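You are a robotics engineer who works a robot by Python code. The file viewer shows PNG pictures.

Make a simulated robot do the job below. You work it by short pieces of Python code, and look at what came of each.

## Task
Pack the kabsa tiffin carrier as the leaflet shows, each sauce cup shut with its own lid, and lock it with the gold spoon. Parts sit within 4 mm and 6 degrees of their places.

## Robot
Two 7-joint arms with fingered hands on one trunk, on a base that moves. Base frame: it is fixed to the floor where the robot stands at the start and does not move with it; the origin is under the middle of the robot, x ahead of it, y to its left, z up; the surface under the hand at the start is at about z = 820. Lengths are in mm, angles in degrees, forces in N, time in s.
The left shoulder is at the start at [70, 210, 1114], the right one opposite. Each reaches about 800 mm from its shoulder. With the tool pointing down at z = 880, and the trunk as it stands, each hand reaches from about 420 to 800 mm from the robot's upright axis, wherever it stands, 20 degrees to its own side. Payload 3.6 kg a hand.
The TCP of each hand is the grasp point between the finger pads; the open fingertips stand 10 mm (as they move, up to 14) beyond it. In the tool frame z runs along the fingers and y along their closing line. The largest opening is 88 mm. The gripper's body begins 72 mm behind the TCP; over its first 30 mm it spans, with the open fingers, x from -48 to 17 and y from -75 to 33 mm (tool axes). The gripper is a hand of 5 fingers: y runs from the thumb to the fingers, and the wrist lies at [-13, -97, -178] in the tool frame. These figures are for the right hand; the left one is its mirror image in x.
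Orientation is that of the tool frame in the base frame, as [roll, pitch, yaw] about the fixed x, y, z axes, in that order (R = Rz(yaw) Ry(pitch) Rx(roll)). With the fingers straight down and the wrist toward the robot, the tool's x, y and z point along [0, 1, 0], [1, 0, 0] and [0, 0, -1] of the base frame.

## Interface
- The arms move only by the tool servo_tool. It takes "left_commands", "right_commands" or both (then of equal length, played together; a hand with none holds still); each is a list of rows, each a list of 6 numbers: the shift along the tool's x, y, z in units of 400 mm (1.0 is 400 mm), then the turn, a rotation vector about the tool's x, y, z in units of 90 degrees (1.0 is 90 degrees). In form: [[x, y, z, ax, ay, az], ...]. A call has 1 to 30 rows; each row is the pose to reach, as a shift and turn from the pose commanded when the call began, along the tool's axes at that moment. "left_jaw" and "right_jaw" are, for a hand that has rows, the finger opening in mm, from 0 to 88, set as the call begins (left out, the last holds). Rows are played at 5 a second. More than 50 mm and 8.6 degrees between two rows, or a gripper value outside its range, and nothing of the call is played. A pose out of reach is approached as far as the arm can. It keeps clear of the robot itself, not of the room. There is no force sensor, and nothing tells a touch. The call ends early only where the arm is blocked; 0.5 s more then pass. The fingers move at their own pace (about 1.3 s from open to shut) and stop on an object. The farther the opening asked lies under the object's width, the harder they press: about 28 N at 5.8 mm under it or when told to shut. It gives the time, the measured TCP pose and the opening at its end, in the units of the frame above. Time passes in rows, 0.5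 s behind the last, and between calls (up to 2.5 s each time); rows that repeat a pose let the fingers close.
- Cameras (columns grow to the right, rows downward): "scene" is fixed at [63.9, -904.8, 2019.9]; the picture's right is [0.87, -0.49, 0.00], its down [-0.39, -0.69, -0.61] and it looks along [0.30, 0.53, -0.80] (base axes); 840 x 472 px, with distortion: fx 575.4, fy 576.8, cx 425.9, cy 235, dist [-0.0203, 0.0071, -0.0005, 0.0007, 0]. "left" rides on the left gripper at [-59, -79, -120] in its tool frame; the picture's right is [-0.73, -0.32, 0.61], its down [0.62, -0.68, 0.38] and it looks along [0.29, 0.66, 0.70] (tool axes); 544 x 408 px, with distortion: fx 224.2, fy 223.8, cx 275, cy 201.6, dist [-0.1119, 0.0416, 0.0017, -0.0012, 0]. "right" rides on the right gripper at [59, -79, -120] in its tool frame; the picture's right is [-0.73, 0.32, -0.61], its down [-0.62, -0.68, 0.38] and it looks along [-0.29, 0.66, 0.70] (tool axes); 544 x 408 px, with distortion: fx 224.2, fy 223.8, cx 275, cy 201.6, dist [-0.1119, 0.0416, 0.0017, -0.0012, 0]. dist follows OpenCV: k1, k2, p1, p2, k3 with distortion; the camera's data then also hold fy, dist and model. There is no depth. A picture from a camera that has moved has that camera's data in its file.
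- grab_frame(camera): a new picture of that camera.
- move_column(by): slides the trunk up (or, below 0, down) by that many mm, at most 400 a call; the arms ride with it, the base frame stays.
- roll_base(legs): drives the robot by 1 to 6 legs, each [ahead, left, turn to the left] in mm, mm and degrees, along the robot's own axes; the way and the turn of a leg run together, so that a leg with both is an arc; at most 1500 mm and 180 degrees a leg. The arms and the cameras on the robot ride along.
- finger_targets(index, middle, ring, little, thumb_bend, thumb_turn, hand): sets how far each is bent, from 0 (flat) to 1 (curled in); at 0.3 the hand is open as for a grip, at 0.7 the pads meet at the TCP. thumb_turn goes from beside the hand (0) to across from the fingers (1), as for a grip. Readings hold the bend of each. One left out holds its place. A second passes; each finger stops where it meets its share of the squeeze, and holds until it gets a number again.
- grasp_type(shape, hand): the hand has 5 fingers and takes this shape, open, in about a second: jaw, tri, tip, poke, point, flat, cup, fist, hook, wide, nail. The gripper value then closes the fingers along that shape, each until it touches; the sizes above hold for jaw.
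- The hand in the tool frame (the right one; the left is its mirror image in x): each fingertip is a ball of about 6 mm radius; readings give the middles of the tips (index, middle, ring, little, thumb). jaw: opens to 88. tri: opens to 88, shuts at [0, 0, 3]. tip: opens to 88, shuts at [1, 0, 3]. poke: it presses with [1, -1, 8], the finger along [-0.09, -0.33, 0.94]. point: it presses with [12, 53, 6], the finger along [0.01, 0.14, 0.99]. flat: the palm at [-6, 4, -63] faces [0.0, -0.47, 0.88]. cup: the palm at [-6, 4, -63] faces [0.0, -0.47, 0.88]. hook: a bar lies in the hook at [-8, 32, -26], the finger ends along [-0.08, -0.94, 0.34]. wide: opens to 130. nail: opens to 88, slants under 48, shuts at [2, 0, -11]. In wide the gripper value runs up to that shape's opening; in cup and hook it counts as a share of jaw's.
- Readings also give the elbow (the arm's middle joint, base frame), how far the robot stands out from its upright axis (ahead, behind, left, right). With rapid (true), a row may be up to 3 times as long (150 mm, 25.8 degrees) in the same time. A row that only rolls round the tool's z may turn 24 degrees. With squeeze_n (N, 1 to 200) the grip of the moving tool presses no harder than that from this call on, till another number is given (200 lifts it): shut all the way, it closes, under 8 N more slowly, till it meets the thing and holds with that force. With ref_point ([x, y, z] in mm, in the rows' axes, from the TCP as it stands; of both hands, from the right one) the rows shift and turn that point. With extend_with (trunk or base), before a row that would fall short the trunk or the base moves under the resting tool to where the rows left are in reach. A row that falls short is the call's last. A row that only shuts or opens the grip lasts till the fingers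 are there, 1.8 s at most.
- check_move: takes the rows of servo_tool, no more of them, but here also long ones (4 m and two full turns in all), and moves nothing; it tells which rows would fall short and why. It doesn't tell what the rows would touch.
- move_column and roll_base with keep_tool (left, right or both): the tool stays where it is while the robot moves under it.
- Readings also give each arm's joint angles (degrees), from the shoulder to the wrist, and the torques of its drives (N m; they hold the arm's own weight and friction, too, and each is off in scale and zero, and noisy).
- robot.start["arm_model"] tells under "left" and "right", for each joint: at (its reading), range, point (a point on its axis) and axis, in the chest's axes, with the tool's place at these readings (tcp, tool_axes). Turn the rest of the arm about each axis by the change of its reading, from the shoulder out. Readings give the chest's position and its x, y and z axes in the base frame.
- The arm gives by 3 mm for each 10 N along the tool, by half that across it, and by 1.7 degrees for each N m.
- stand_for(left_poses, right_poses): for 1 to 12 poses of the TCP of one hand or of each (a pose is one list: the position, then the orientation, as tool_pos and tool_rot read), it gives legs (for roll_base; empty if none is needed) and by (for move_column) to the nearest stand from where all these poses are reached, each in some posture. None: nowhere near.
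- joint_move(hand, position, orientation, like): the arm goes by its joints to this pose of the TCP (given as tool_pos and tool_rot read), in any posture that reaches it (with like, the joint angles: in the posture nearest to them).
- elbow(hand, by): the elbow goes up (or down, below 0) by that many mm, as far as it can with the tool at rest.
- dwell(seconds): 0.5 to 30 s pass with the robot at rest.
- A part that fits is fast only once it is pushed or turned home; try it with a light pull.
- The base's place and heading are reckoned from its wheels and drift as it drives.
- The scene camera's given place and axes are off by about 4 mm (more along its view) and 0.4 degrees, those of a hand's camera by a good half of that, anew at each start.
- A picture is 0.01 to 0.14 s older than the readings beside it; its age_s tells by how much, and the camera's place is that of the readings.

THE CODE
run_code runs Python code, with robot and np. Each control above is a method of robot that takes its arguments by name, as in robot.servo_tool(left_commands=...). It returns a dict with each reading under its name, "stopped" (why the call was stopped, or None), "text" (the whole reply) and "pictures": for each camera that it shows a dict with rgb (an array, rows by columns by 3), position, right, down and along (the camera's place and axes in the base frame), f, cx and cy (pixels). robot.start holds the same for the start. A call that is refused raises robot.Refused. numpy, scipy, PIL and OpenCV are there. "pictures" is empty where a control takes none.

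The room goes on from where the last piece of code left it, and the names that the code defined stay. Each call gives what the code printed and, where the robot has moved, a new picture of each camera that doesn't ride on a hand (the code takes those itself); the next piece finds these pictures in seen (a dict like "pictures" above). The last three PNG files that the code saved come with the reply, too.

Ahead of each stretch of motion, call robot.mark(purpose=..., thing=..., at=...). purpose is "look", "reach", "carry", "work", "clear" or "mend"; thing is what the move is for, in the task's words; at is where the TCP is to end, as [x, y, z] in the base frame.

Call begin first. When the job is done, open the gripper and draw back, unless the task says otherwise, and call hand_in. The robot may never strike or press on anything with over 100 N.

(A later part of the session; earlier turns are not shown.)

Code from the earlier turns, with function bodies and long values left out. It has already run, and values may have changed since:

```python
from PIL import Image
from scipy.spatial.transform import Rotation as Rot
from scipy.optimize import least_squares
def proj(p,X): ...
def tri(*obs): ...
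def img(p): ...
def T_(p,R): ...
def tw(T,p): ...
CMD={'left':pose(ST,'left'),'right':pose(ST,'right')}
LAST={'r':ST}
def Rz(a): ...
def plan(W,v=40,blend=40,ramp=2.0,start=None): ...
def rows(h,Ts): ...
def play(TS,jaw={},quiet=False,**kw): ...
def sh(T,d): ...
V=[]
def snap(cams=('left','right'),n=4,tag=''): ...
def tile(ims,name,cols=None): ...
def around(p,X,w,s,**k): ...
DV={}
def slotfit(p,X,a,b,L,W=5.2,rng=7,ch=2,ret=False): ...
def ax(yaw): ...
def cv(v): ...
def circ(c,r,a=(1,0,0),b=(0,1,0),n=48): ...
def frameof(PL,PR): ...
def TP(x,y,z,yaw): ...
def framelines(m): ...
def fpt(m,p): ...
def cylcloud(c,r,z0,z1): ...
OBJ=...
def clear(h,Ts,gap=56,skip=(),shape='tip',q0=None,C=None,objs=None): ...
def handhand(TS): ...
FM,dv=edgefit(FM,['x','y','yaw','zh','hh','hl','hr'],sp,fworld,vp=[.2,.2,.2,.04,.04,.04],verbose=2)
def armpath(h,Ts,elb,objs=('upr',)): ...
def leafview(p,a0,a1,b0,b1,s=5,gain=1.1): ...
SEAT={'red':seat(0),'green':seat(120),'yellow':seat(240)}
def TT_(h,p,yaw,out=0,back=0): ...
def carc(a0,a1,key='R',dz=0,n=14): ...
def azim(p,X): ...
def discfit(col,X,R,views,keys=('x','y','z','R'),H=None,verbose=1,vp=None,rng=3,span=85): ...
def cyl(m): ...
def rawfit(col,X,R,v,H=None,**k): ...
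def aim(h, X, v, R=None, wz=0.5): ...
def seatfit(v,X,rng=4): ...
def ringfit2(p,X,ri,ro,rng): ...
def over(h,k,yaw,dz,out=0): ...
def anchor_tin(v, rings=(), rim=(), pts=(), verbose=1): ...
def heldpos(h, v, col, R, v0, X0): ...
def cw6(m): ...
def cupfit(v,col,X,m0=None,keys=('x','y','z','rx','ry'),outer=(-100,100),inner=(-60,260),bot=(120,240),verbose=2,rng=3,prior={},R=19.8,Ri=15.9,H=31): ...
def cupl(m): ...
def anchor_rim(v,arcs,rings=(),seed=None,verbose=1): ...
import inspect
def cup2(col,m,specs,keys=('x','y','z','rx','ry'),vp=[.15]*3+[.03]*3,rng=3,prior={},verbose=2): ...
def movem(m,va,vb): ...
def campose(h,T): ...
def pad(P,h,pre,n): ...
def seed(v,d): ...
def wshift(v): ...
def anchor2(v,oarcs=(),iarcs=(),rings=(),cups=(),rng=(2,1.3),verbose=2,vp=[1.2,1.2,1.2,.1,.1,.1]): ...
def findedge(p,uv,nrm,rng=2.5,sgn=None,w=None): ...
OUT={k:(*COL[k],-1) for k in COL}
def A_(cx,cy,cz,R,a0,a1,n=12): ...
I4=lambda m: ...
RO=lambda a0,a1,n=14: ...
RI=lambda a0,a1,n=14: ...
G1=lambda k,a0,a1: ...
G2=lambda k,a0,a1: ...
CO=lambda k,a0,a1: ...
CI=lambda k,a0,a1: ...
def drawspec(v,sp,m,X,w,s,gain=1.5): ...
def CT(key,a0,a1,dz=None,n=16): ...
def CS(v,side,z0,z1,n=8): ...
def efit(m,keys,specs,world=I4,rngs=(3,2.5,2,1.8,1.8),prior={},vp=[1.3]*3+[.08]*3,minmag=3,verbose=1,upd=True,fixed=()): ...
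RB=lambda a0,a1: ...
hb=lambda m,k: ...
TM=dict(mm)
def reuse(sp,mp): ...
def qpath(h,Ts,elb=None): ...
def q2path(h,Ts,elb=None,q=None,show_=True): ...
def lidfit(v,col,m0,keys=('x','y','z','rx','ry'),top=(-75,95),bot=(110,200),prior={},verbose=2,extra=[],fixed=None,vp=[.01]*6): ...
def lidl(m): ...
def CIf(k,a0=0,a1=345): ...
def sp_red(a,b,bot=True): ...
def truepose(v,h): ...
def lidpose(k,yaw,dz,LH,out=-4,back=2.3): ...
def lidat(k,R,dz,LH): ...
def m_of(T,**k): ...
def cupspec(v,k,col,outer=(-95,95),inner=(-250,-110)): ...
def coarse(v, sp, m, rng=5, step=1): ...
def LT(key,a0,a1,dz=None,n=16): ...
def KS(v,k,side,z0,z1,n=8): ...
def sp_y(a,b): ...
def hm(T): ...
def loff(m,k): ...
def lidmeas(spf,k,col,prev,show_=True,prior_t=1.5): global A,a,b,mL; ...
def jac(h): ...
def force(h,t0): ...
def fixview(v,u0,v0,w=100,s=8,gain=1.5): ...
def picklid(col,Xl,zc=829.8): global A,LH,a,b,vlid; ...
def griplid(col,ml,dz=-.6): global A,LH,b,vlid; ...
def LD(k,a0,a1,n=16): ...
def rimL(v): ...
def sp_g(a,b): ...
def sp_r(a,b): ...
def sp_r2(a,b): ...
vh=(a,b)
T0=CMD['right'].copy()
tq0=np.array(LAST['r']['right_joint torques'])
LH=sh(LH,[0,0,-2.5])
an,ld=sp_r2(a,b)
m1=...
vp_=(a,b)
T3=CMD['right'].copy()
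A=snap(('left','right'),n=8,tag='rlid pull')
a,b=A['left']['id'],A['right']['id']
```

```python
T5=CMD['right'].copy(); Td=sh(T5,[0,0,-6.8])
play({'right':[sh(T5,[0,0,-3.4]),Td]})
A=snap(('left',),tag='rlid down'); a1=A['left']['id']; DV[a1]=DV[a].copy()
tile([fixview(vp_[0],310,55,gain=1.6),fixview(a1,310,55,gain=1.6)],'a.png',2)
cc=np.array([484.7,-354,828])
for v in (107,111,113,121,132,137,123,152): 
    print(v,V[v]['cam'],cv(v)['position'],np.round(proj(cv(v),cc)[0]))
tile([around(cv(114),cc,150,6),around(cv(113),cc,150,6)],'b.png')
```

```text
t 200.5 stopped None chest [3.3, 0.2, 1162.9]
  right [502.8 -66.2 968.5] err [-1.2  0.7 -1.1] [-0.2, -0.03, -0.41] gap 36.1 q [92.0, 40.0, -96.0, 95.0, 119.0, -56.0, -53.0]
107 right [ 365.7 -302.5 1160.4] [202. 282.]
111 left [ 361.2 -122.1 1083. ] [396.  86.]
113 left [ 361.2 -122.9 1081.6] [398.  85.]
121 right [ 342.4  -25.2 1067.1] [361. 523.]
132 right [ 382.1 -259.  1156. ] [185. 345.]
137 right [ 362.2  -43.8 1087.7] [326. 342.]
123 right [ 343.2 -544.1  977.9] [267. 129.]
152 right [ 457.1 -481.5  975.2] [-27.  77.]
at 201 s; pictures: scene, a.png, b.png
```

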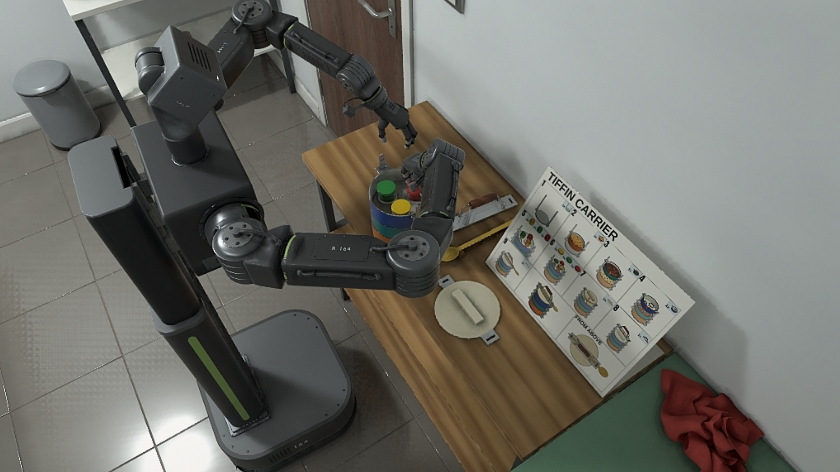

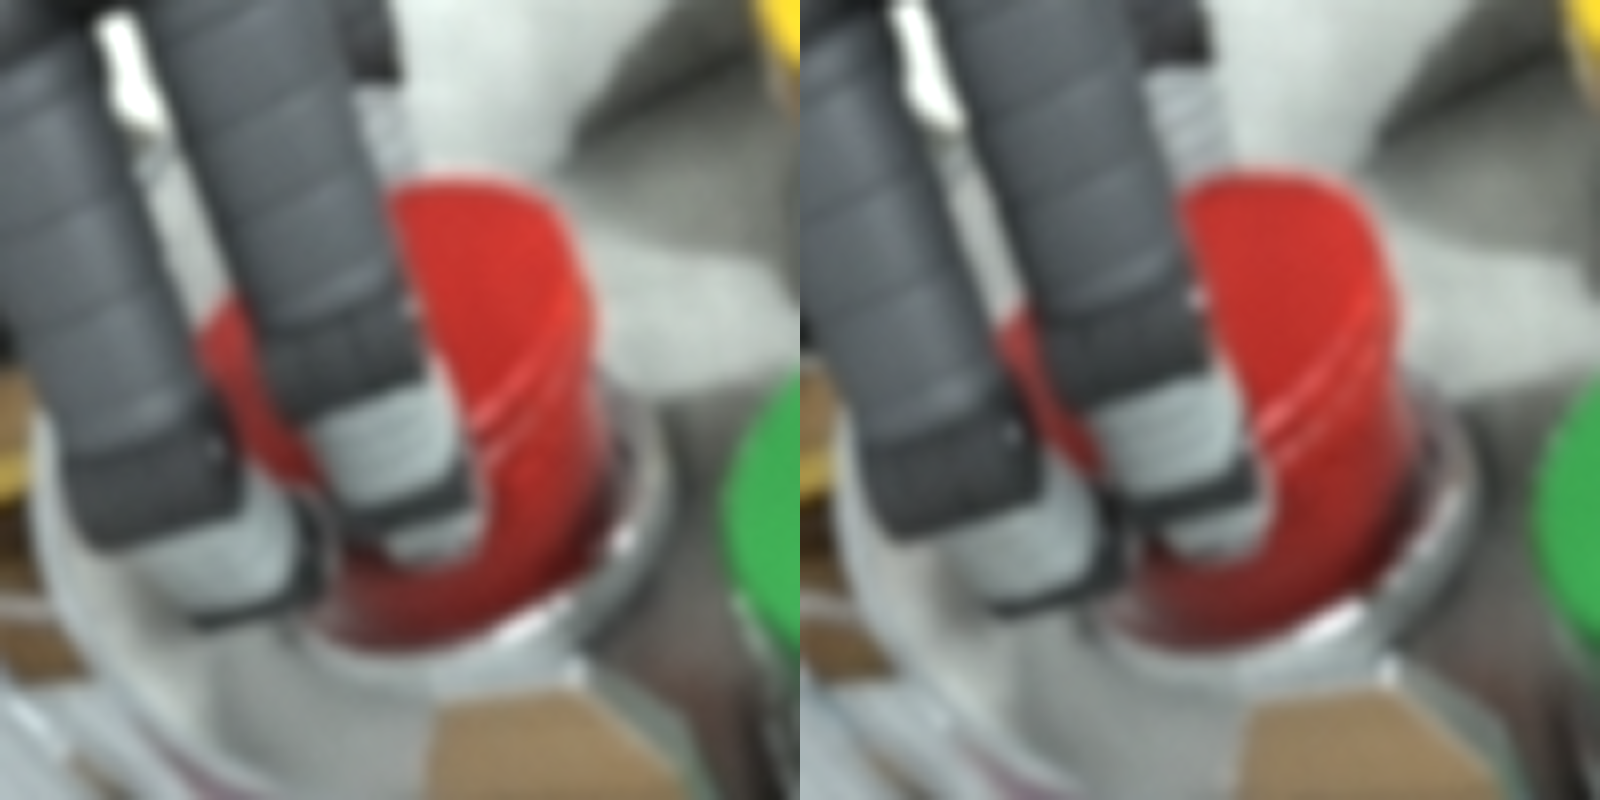

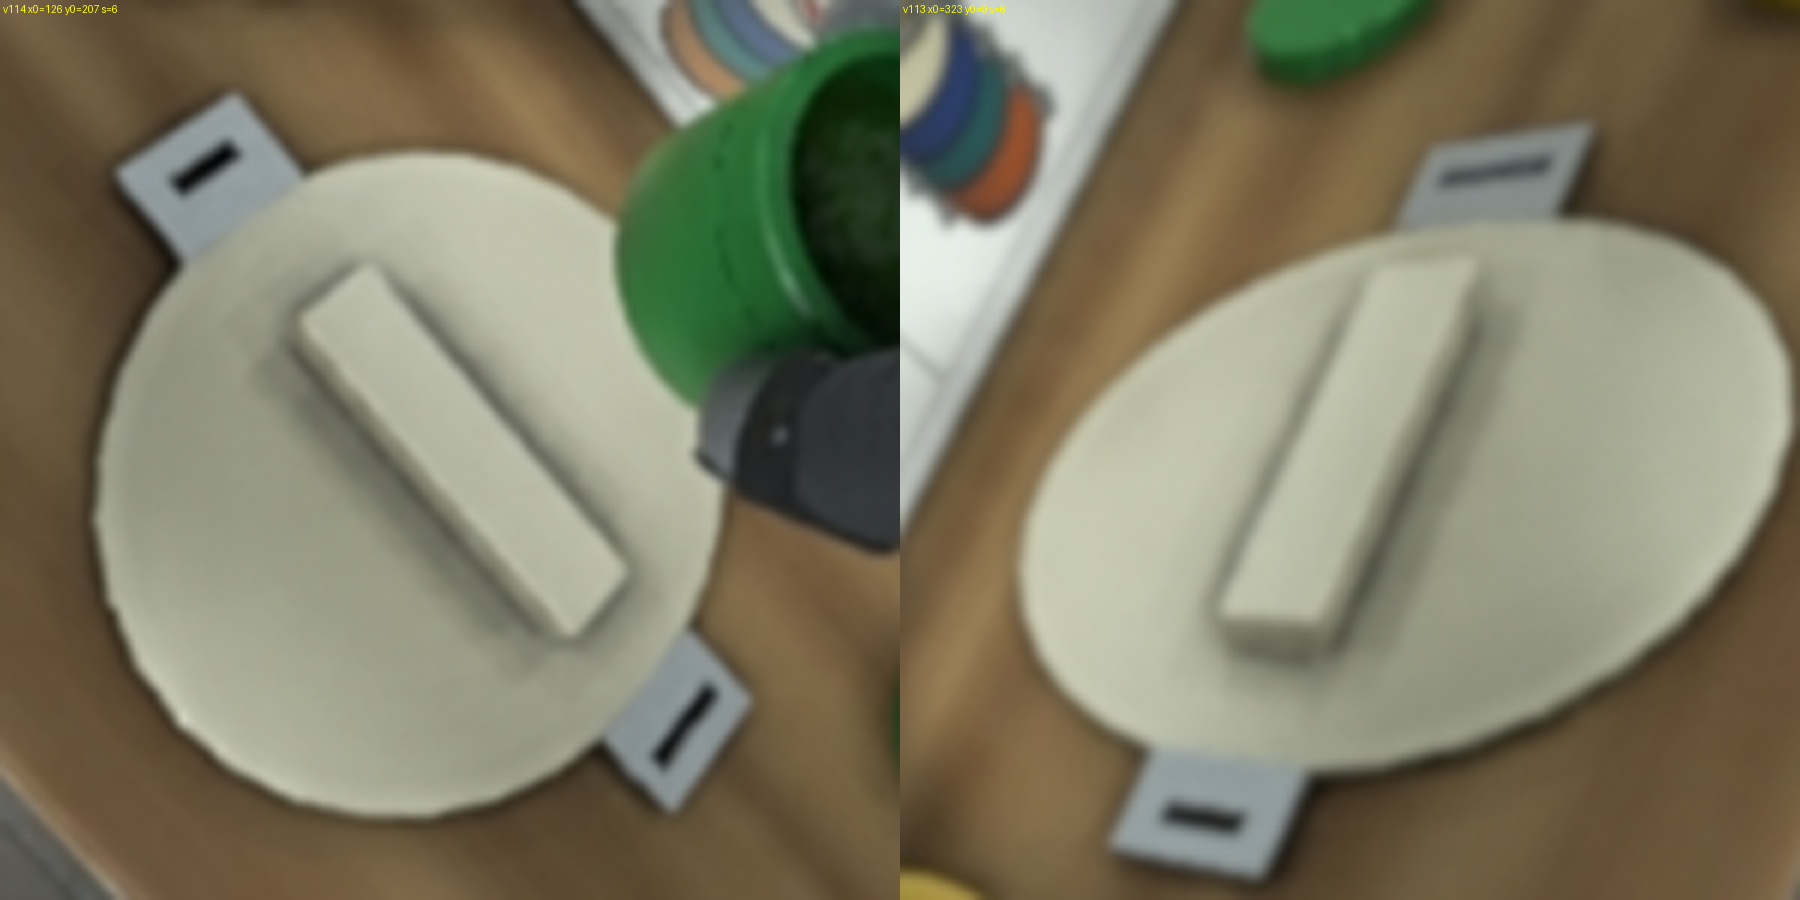

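```python
p1,p2=cv(114),cv(113)
f1=lambda u,v:(np.array([u,v])+.5)/6-.5+[126,207]; f2=lambda u,v:(np.array([u-900,v])+.5)/6-.5+[323,9]
pts={'bar L-':((298,320),(1325,622)),'bar L+':((370,262),(1220,612)),'bar R-':((568,638),(1478,257)),'bar R+':((629,574),(1378,262)),
     'slotL':((205,168),(1204,818)),'slotR':((686,726),(1497,171)),'earL-':((115,175),(1265,881)),'earL+':((237,92),(1109,849)),'earR-':((672,815),(1594,122)),'earR+':((754,702),(1433,149))}
P={}
for k,(u1,u2) in pts.items(): P[k],e=tri((p1,f1(*u1)),(p2,f2(*u2))); print(k,P[k],e)
c=(P['bar L-']+P['bar L+'])/2
for dz in (8,10,12,14): print(dz,(proj(p2,c-[0,0,dz])[0]-[323,9]+.5)*6-.5+[900,0])
Tc=frameof(P['slotL'],P['slotR']); print(Tc[:3,3],np.degrees(np.arctan2(Tc[1,0],Tc[0,0])))
for k in P: print(k,tw(np.linalg.inv(Tc),P[k])[0])
tile([around(cv(123),cc,220,4,gain=1.5),around(cv(137),cc,150,6)],'a.png')
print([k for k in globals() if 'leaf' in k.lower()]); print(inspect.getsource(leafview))
```

```text
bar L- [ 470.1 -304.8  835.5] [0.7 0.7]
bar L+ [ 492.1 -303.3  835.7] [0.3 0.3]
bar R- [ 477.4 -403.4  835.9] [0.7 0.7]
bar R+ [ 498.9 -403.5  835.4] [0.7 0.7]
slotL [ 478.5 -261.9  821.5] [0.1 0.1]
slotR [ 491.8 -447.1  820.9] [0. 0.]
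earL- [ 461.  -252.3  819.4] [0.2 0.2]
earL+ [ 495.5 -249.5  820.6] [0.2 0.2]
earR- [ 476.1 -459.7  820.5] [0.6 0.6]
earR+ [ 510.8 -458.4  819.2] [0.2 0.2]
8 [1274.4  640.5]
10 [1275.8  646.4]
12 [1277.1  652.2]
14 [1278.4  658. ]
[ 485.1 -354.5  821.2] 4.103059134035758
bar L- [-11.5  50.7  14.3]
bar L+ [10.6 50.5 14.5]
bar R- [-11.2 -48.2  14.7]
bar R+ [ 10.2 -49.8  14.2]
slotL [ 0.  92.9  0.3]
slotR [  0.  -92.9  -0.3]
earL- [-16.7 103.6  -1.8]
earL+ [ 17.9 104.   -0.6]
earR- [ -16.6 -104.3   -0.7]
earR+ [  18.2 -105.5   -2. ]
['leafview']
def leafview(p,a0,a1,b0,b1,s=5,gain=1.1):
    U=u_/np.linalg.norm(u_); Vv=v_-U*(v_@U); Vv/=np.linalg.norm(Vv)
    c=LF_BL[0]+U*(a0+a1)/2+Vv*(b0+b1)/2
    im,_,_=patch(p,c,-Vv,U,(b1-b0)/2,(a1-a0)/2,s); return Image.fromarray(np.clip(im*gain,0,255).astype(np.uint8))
at 201 s; pictures: a.png
```

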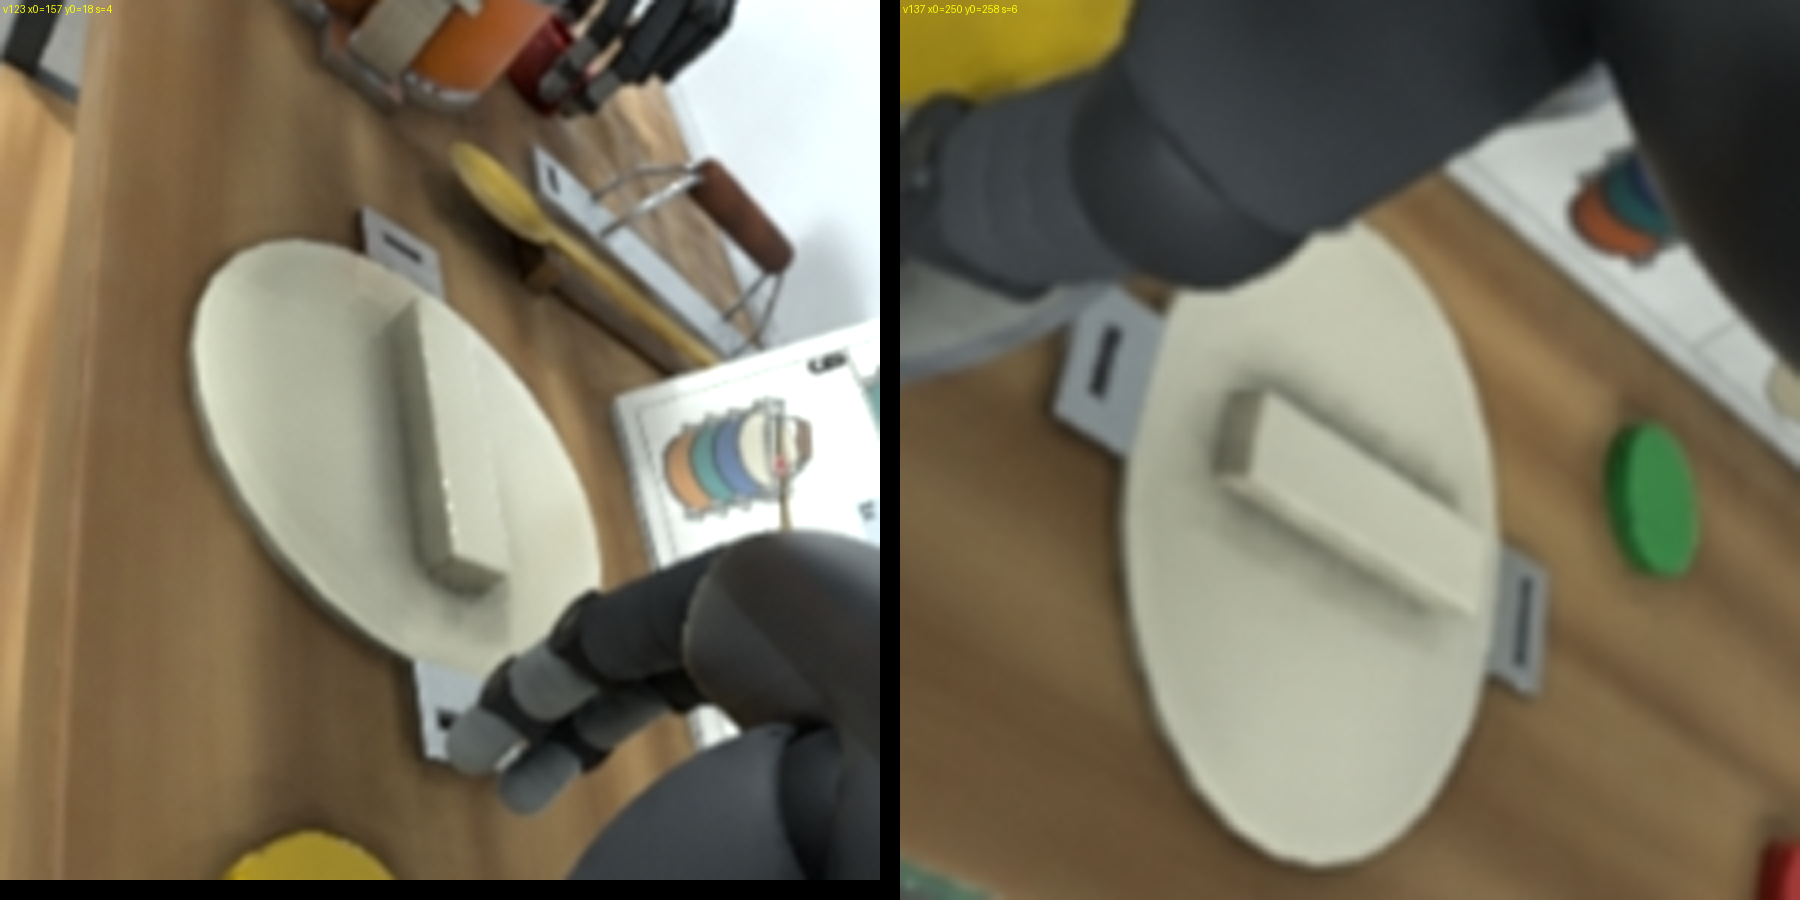

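```python
OBJ['red']=np.r_[cylcloud(SEAT['red'],19.8,930,956),cylcloud(SEAT['red'],23.3,956,965)]
CC=np.array([484.8,-354.2]); cyaw=4.0
WR_=[sh(Td,[0,0,55]),TT_('right',[525,-130,1060],80),TT_('right',[525,-260,1030],35),TT_('right',[*CC,920],cyaw,-2,2),TT_('right',[*CC,875],cyaw,-2,2)]
PR=plan({'right':WR_},v=45,blend=[22,40,60,25,0],start={'right':Td})['right']
clear('right',[Td]+PR+[sh(PR[-1],[0,0,-40])],gap=58,shape='tri',skip=('red',)); q2path('right',PR+[sh(PR[-1],[0,0,-40])]); armpath('right',PR,1085,('upr','leaf')); handhand({'left':[CMD['left']]*len(PR),'right':PR})
r=robot.check_move(right_commands=rows('right',PR)); print(r['text'][:60]); print(len(PR))
```

```text
right 10:middle/blue 11:middle/blue . . . . . . . . . . . . . . . .
40/m23 40/m20 43/m18 46/m18 50/m19 54/m22 58/m24 62/m26 65/m27 68/m28 72/m30 77/m29 80/m27 82/m26 81/m28 80/m28 78/m31 end [87, 78, -116, 112, 39, -37, 59]
right 1085 85 110 142 166 178 183 188 193 198 198 193 186 183 182 175 174
[66, 64, 93, 115, 139, 161, 184, 209, 235, 262, 286, 311, 328, 340, 346, 348]
every row is in reach
right fingertips at the last pose, as 
16
at 201 s; pictures: scene
```

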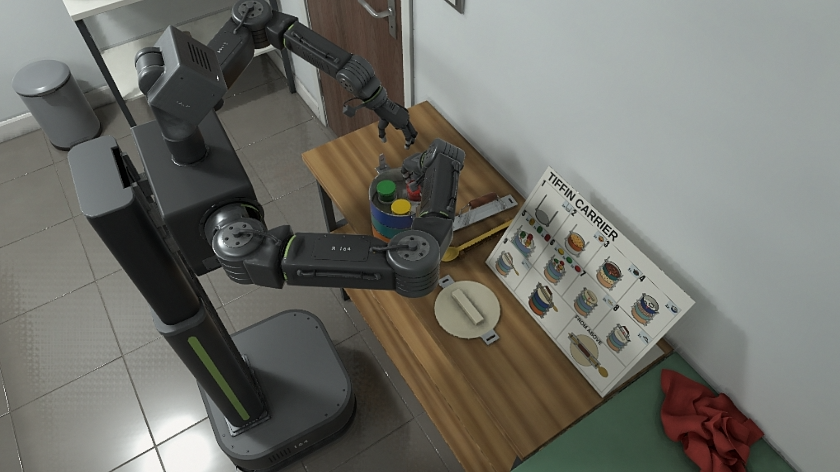

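```python
robot.mark(purpose='clear',thing='red lid',at=sh(Td,[0,0,55])[:3,3].round(1).tolist())
play({'right':[Td]*2},jaw={'right':56},quiet=True)
robot.mark(purpose='reach',thing='cover',at=[*CC.tolist(),835.0])
play({'right':PR})
A=snap(('left','right','scene'),tag='over cover'); a,b=A['left']['id'],A['right']['id']; DV[a]=DV[a1].copy(); aP=a
aa=azim(cv(aP),SEAT['yellow']); ag=azim(cv(aP),SEAT['green']); ar=azim(cv(aP),SEAT['red']); TM.update(rlx=503.7,rly=-67.6)
sp=[(aP,LD('y',aa-95,aa+95),OUT['yellow'],.25),(aP,LD('g',ag-100,ag+100),OUT['green'],.25),(aP,LD('r',ar-100,ar+100),OUT['red'],.25)]+rimL(aP)
m=efit(TM,['rlx','rly'],sp,verbose=2,vp=[2.5]*3+[.1]*3); TM.update(rlx=m['rlx'],rly=m['rly'])
around(cv(a),[462,-68,955],240,4,gain=1.4,lines=[circ([TM[k+'lx'],TM[k+'ly'],964.7],23.1) for k in 'ygr']+framelines(FM)).save('a.png')
Image.fromarray(np.clip(img(A['right'])*1.3,0,255).astype(np.uint8)).resize((1088,816),Image.BICUBIC).save('b.png')
```

```text
t 206.7 stopped None chest [2.3, -0.7, 1164.0]
  right [ 484.3 -355.7  873.7] err [-0.5 -1.5 -1.3] [-0.21, 0.09, 0.07] gap 57.7 q [91.0, 81.0, -114.0, 116.0, 46.0, -42.0, 52.0]
{'rlx': '503.64~0.29', 'rly': '-67.42~0.36'}
0:v177:16:-0.07 1:v177:16:-0.06 2:v177:16:0.02 3:v177:9:-0.27 4:v177:1:-0.18 5:v177:10:0.24 6:v177:4:0.54 7:v177:8:-0.12
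177 [-0.03, 0.06, -0.02] [ 0.3  2.  -0.8]
at 207 s; pictures: scene, a.png, b.png
```

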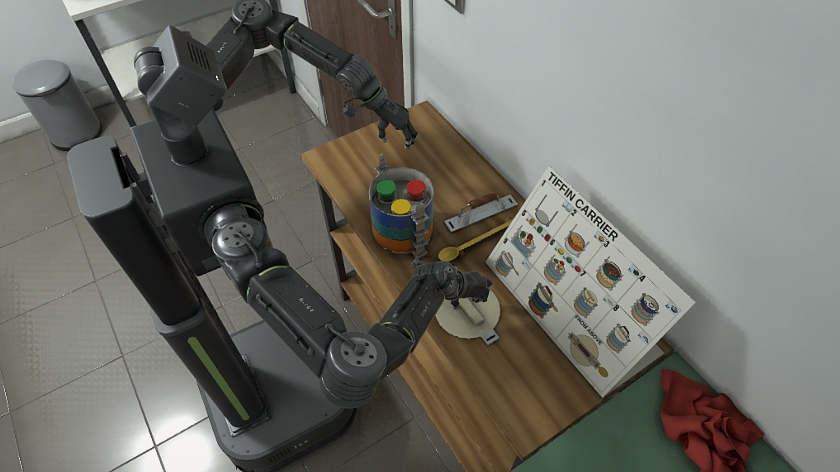

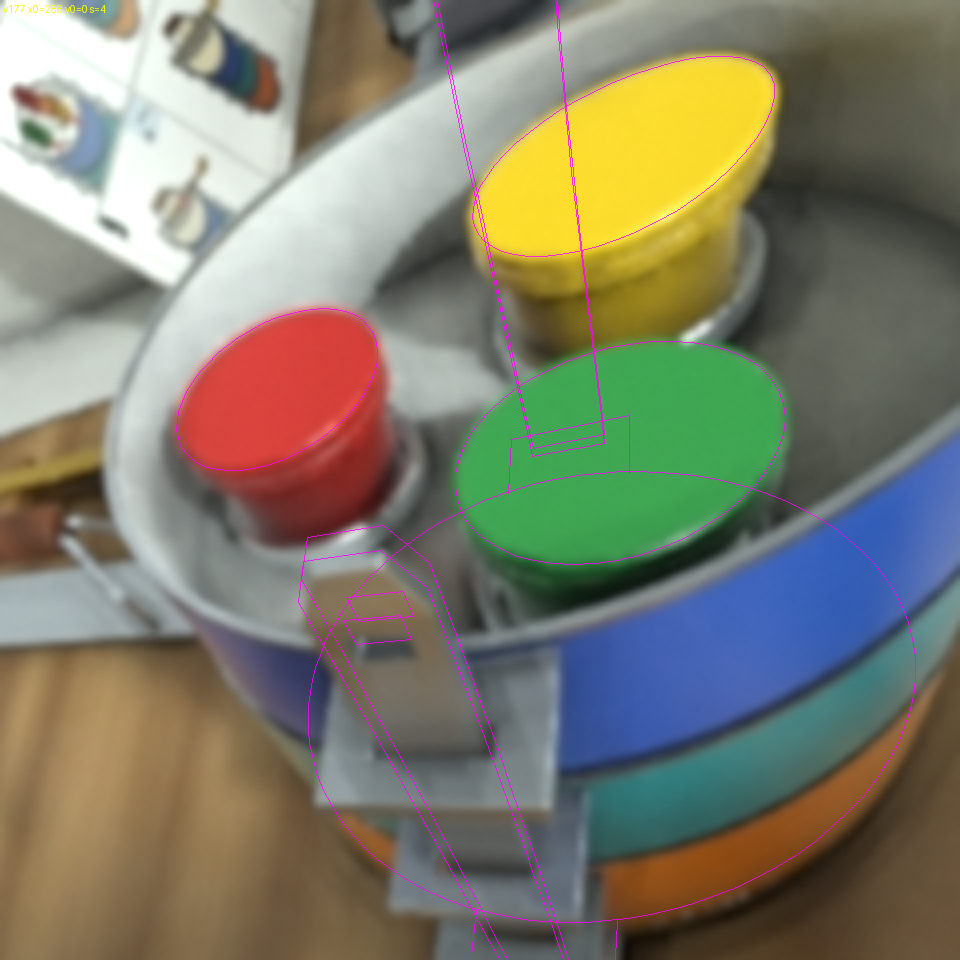

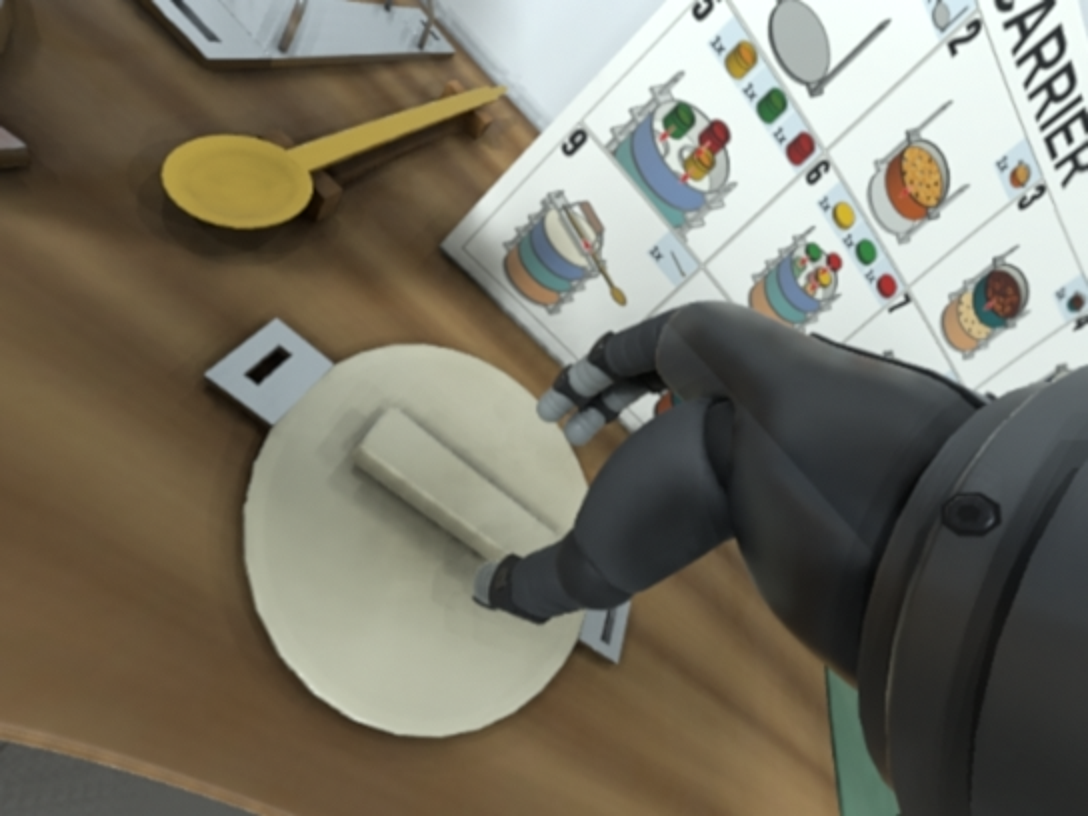

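```python
print({k:round(float(v),2) for k,v in FM.items()})
uL=fpt(FM,[0,FM['d'],1003]); uR=fpt(FM,[0,-FM['d'],1003]); print(uL,uR)
vs=[177,115,169,156,137,131]
tile([around(cv(v),uL,75,8,gain=1.6,lines=framelines(FM)) for v in vs],'a.png',3)
vs=[113,114,131,132,156,115]
tile([around(cv(v),uR,75,8,gain=1.6,lines=framelines(FM)) for v in vs],'b.png',3)
```

```text
{'x': 461.8, 'y': -69.2, 'yaw': 1.82, 'zb': 826.9, 'R': 77.87, 'fo': 100.24, 'fw': 17.62, 'zf': 826.08, 'd': 92.31, 't': 1.77, 'wl': 7.76, 'wr': 10.69, 'zt': 1019.5, 'ch': 3.3, 'chh': 8.0, 'zh': 1003.48, 'hl': 3.5, 'hr': 7.0, 'hh': 2.87, 'fh': 0.0}
[ 458.9   23.1 1003. ] [ 464.7 -161.5 1003. ]
at 207 s; pictures: a.png, b.png
```

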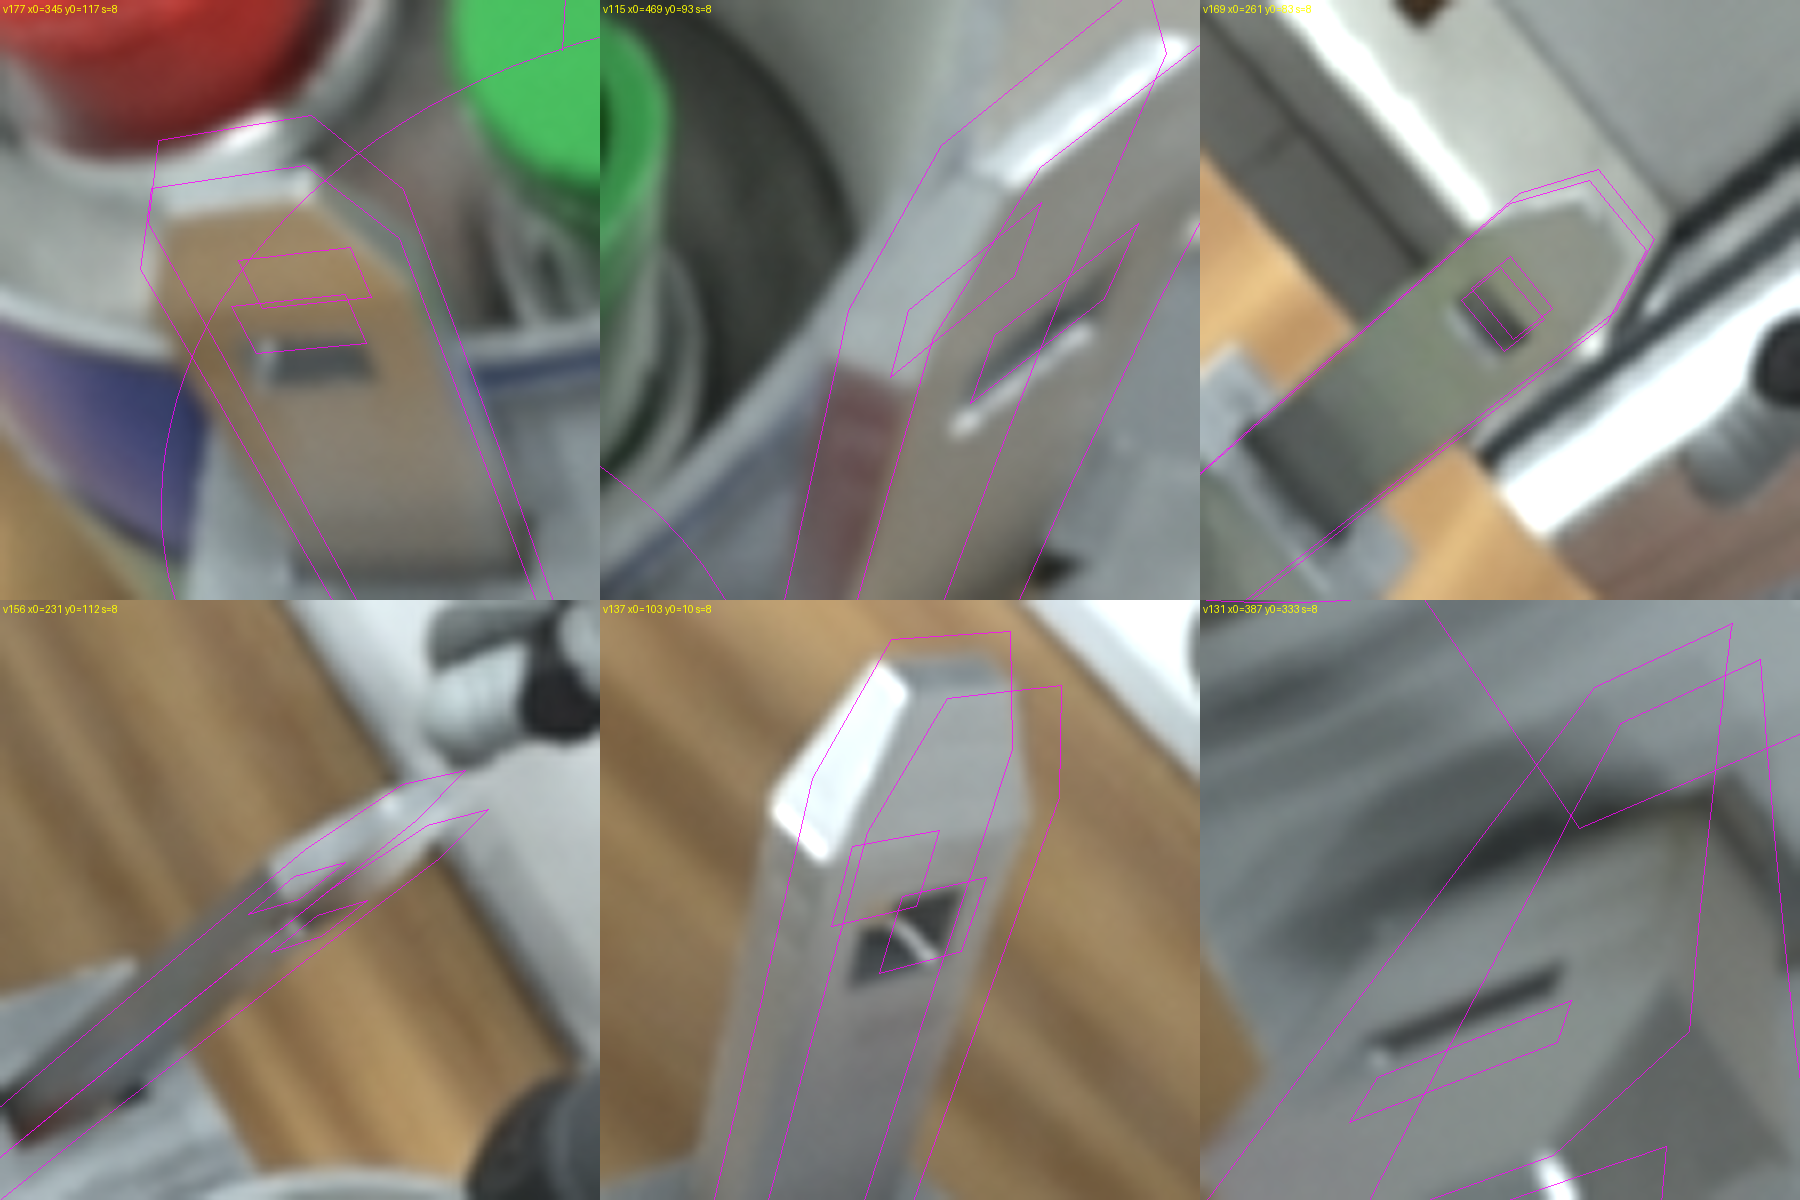

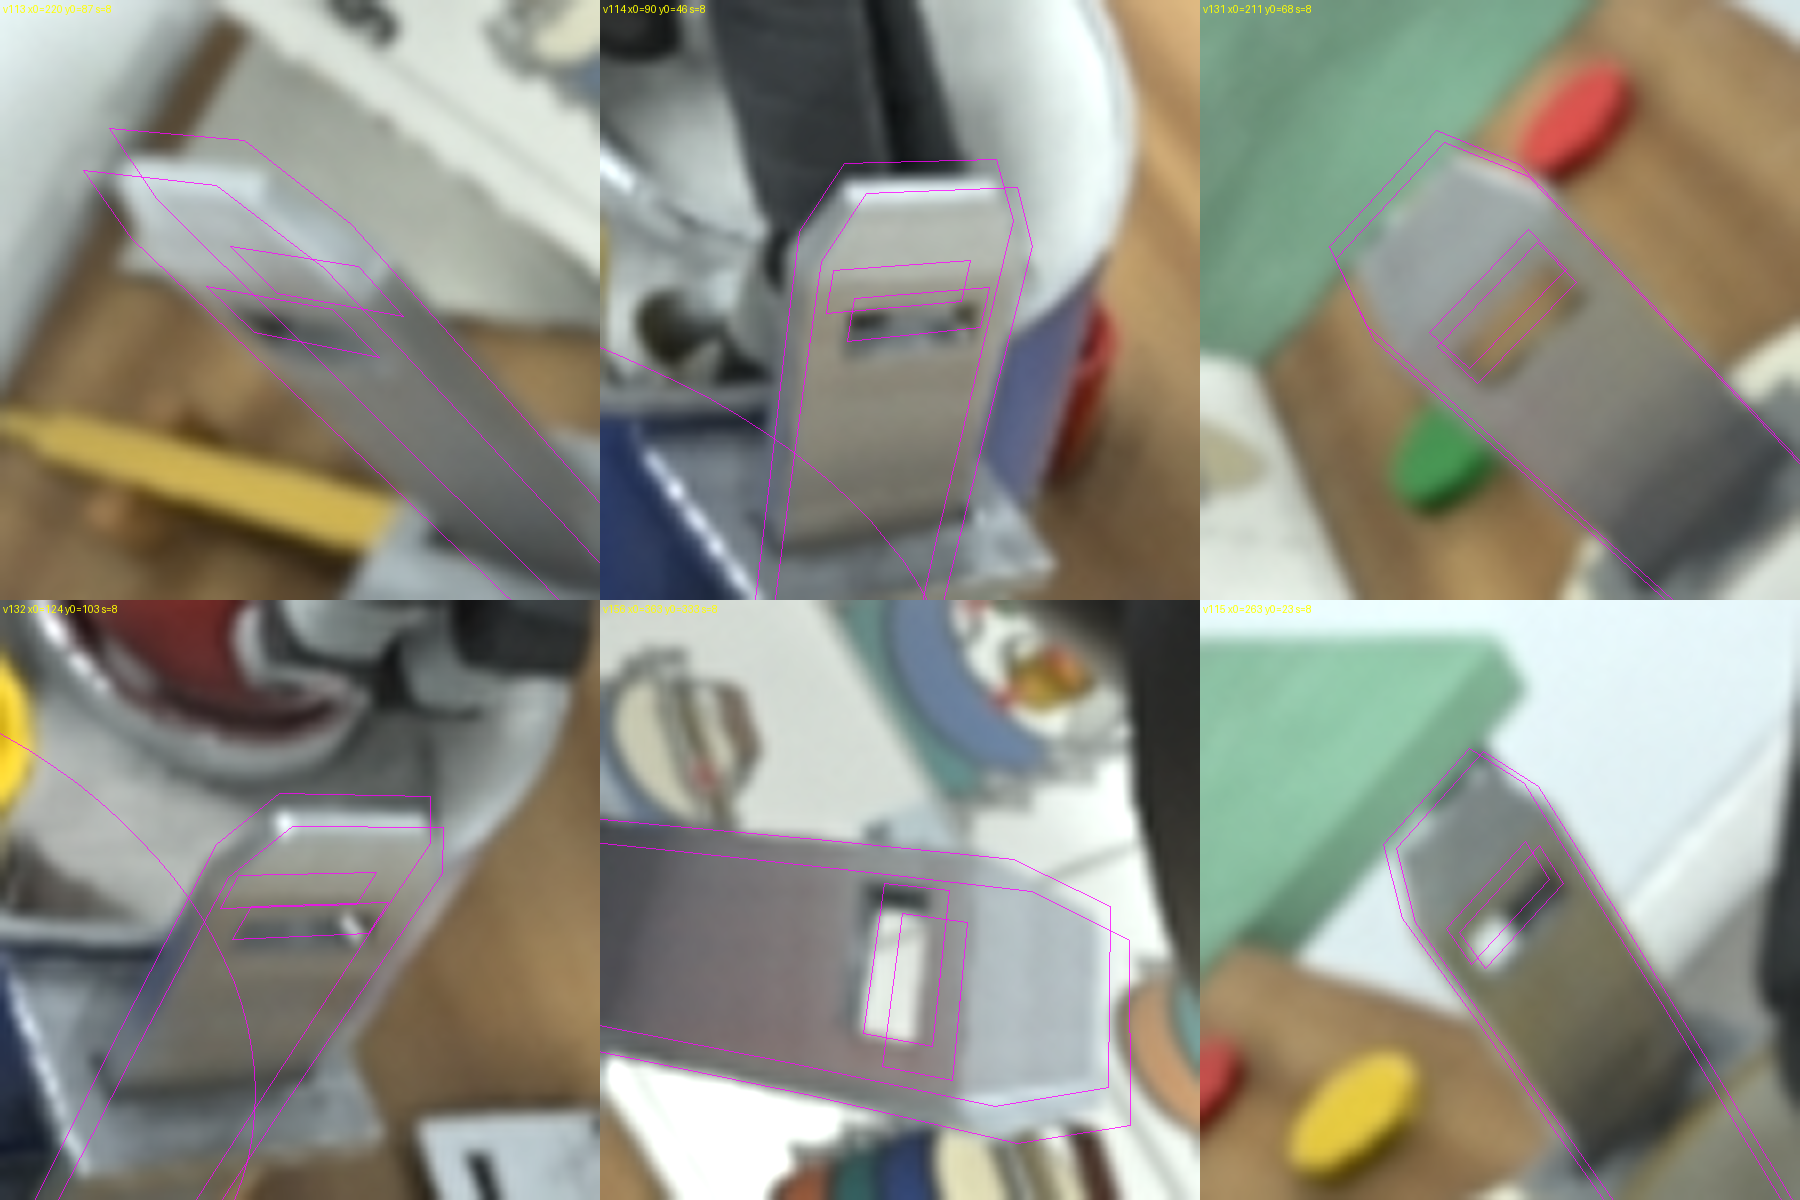

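```python
def orig(v,X,w=75):
    p=cv(v); u,v_=proj(p,X)[0]; H_,W_=p['rgb'].shape[:2]; return np.array([int(np.clip(u-w/2,0,W_-w)),int(np.clip(v_-w/2,0,H_-w))])
def px(v,X,q): return (np.array(q)%600+.5)/8-.5+orig(v,X)
obs=[]
for v,q in ((177,(238,192)),(115,(1085,112)),(137,(946,673)),(169,(1612,232)),(156,(430,797))): obs.append((v,'tip',1,0,px(v,uL,q)))
for v,q in ((113,(190,176)),(114,(920,191)),(131,(1402,207)),(132,(350,822)),(156,(1103,1003)),(115,(1437,805))): obs.append((v,'tip',-1,0,px(v,uR,q)))
for v,f_,q in ((177,1,(311,363)),(115,1,(1039,340)),(169,-1,(1490,321)),(137,-1,(904,938))): obs.append((v,'hole',1,f_,px(v,uL,q)))
for v,f_,q in ((114,1,(912,331)),(131,-1,(1517,323)),(132,1,(302,935)),(156,-1,(886,959)),(115,-1,(1512,921))): obs.append((v,'hole',-1,f_,px(v,uR,q)))
def f(x,det=False):
    T=TP(x[0],x[1],0,x[2]); o=[]
    for v,k,s,fc,uv in obs:
        X=tw(T,[0,s*(x[3]+fc*1.75),x[4] if k=='tip' else x[5]])[0]; p=cv(v); o.append((proj(p,X)[0]-uv)*np.linalg.norm(X-p['position'])/224)
    return o if det else np.concatenate(o)
s=least_squares(f,[461.8,-69.2,1.8,92.3,1019,1002],loss='soft_l1',f_scale=.5); print(np.round(s.x,2)); print([(o[0],o[1],np.round(e,1).tolist()) for o,e in zip(obs,f(s.x,True))])
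FM0=dict(FM); FM.update(x=s.x[0],y=s.x[1],yaw=s.x[2],d=s.x[3],zt=s.x[4],zh=s.x[5],hl=4.0)
tile([around(cv(v),uL,75,8,gain=1.6,lines=framelines(FM)) for v in (177,169,137)]+[around(cv(v),uR,75,8,gain=1.6,lines=framelines(FM)) for v in (114,131,156)],'a.png',3)
```

```text
[ 461.8  -68.8    1.7   92.8 1017.8 1001.5]
[(177, 'tip', [-0.3, -0.6]), (115, 'tip', [1.0, -0.1]), (137, 'tip', [1.3, 0.5]), (169, 'tip', [0.1, -1.3]), (156, 'tip', [-0.3, 0.3]), (113, 'tip', [-0.7, -0.3]), (114, 'tip', [1.1, 0.0]), (131, 'tip', [-0.1, -0.1]), (132, 'tip', [0.5, 0.1]), (156, 'tip', [-0.8, 0.9]), (115, 'tip', [0.7, 0.5]), (177, 'hole', [-0.6, -0.8]), (115, 'hole', [1.2, 0.8]), (169, 'hole', [0.3, -0.1]), (137, 'hole', [1.0, 0.2]), (114, 'hole', [0.3, -0.2]), (131, 'hole', [0.6, 0.2]), (132, 'hole', [0.1, -0.3]), (156, 'hole', [-0.3, 0.2]), (115, 'hole', [1.4, -0.3])]
at 207 s; pictures: a.png
```

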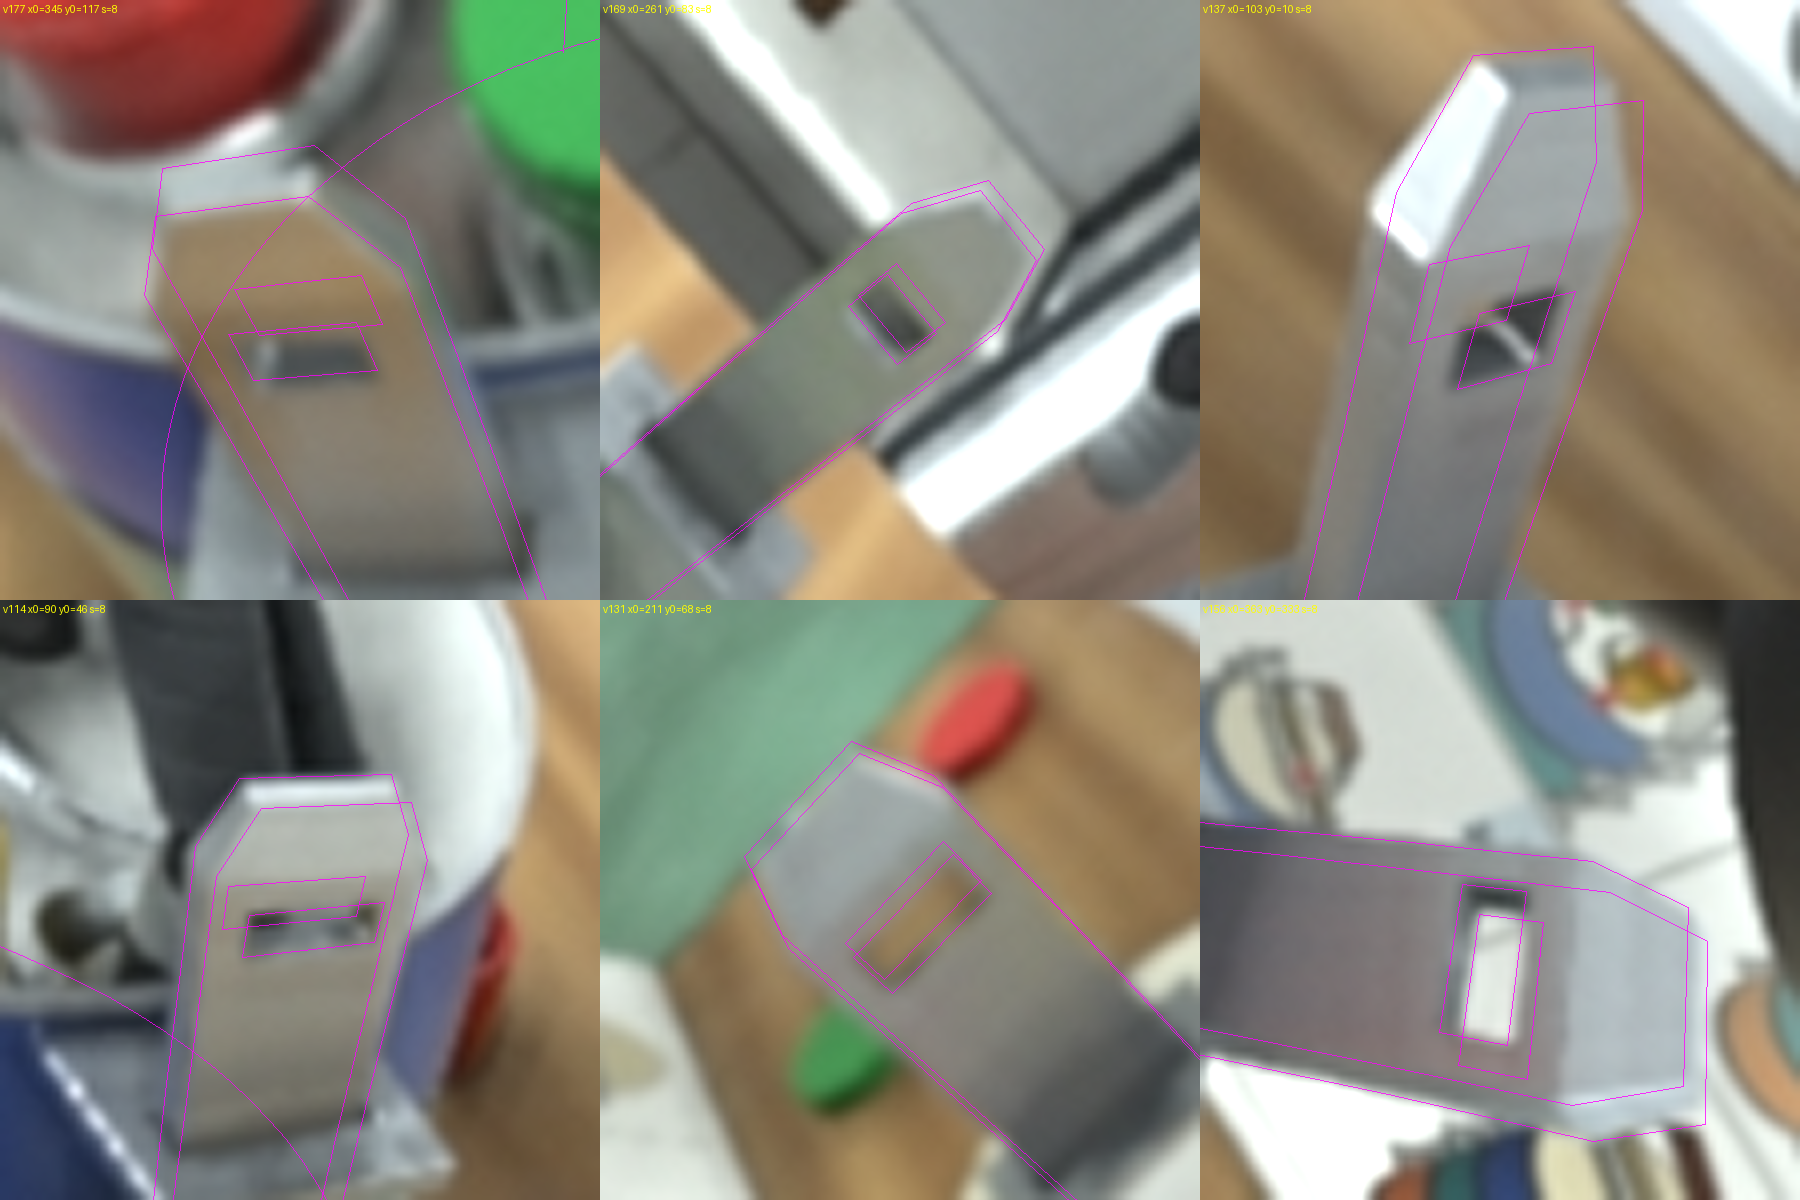

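```python
bC=b; p=cv(b)
uvL,sc,YL=slotfit(p,[478.4,-261.9,823.1],*ax(4),17.5,rng=5); print(uvL,sc,YL)
uvR,sc,YR=slotfit(p,[491.5,-446.1,823.1],*ax(4),23,rng=5); print(uvR,sc,YR)
for v in (114,113,137,123):
    try:
        u2,sc2,_=slotfit(cv(v),YL,*ax(4),17.5,rng=5); print(v,round(sc2,2),tri((p,uvL),(cv(v),u2)))
    except Exception as e: print(v,e)
CV=dict(x=484.8,y=-354.2,z=823.1,yaw=4.0,rx=0,ry=0,R=78,zp=1.5,bw=11,bl=50,bh=14.3)
def covl(m):
    T=T_([m['x'],m['y'],m['z']],Rz(m['yaw'])@Rot.from_euler('xy',[m['rx'],m['ry']],degrees=True).as_matrix())
    rect=lambda cx,cy,hx,hy,z:[[cx+i*hx,cy+j*hy,z] for i,j in ((-1,-1),(1,-1),(1,1),(-1,1),(-1,-1))]
    L=[circ([0,0,m['zp']],m['R'],n=96),rect(0,0,m['bw'],m['bl'],m['bh']),rect(0,0,m['bw'],m['bl'],m['zp']),rect(0,92.2,8.75,2.6,0),rect(0,-92.2,11.5,2.6,0),rect(0,90,17,14,0),rect(0,-90,17,14,0)]
    return [tw(T,l) for l in L]
Tc=frameof(YL,YR); CV.update(x=Tc[0,3],y=Tc[1,3],yaw=np.degrees(np.arctan2(Tc[1,0],Tc[0,0]))); print(CV,np.linalg.norm(YL-YR))
around(p,[484,-345,825],240,5,lines=covl(CV),gain=1.4).save('a.png')
```

```text
[133.9 181.8] 0.9945682883262634 [ 478.4 -261.4  823.1]
[304.3 309.5] 0.45464766025543213 [ 490.  -445.5  823.1]
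114 0.99 (array([ 476.6, -262.4,  826.9]), array([0.1, 0.1]))
113 0.99 (array([ 478.6, -261.3,  822.6]), array([0.1, 0.1]))
137 0.99 (array([ 478.5, -261.1,  821.7]), array([0.6, 0.6]))
123 0.97 (array([ 478.1, -261.4,  823.1]), array([0.3, 0.3]))
{'x': np.float64(484.2375561358915), 'y': np.float64(-353.4630982368934), 'z': 823.1, 'yaw': np.float64(3.6087350053221727), 'rx': 0, 'ry': 0, 'R': 78, 'zp': 1.5, 'bw': 11, 'bl': 50, 'bh': 14.3} 184.4678119198247
at 207 s; pictures: a.png
```

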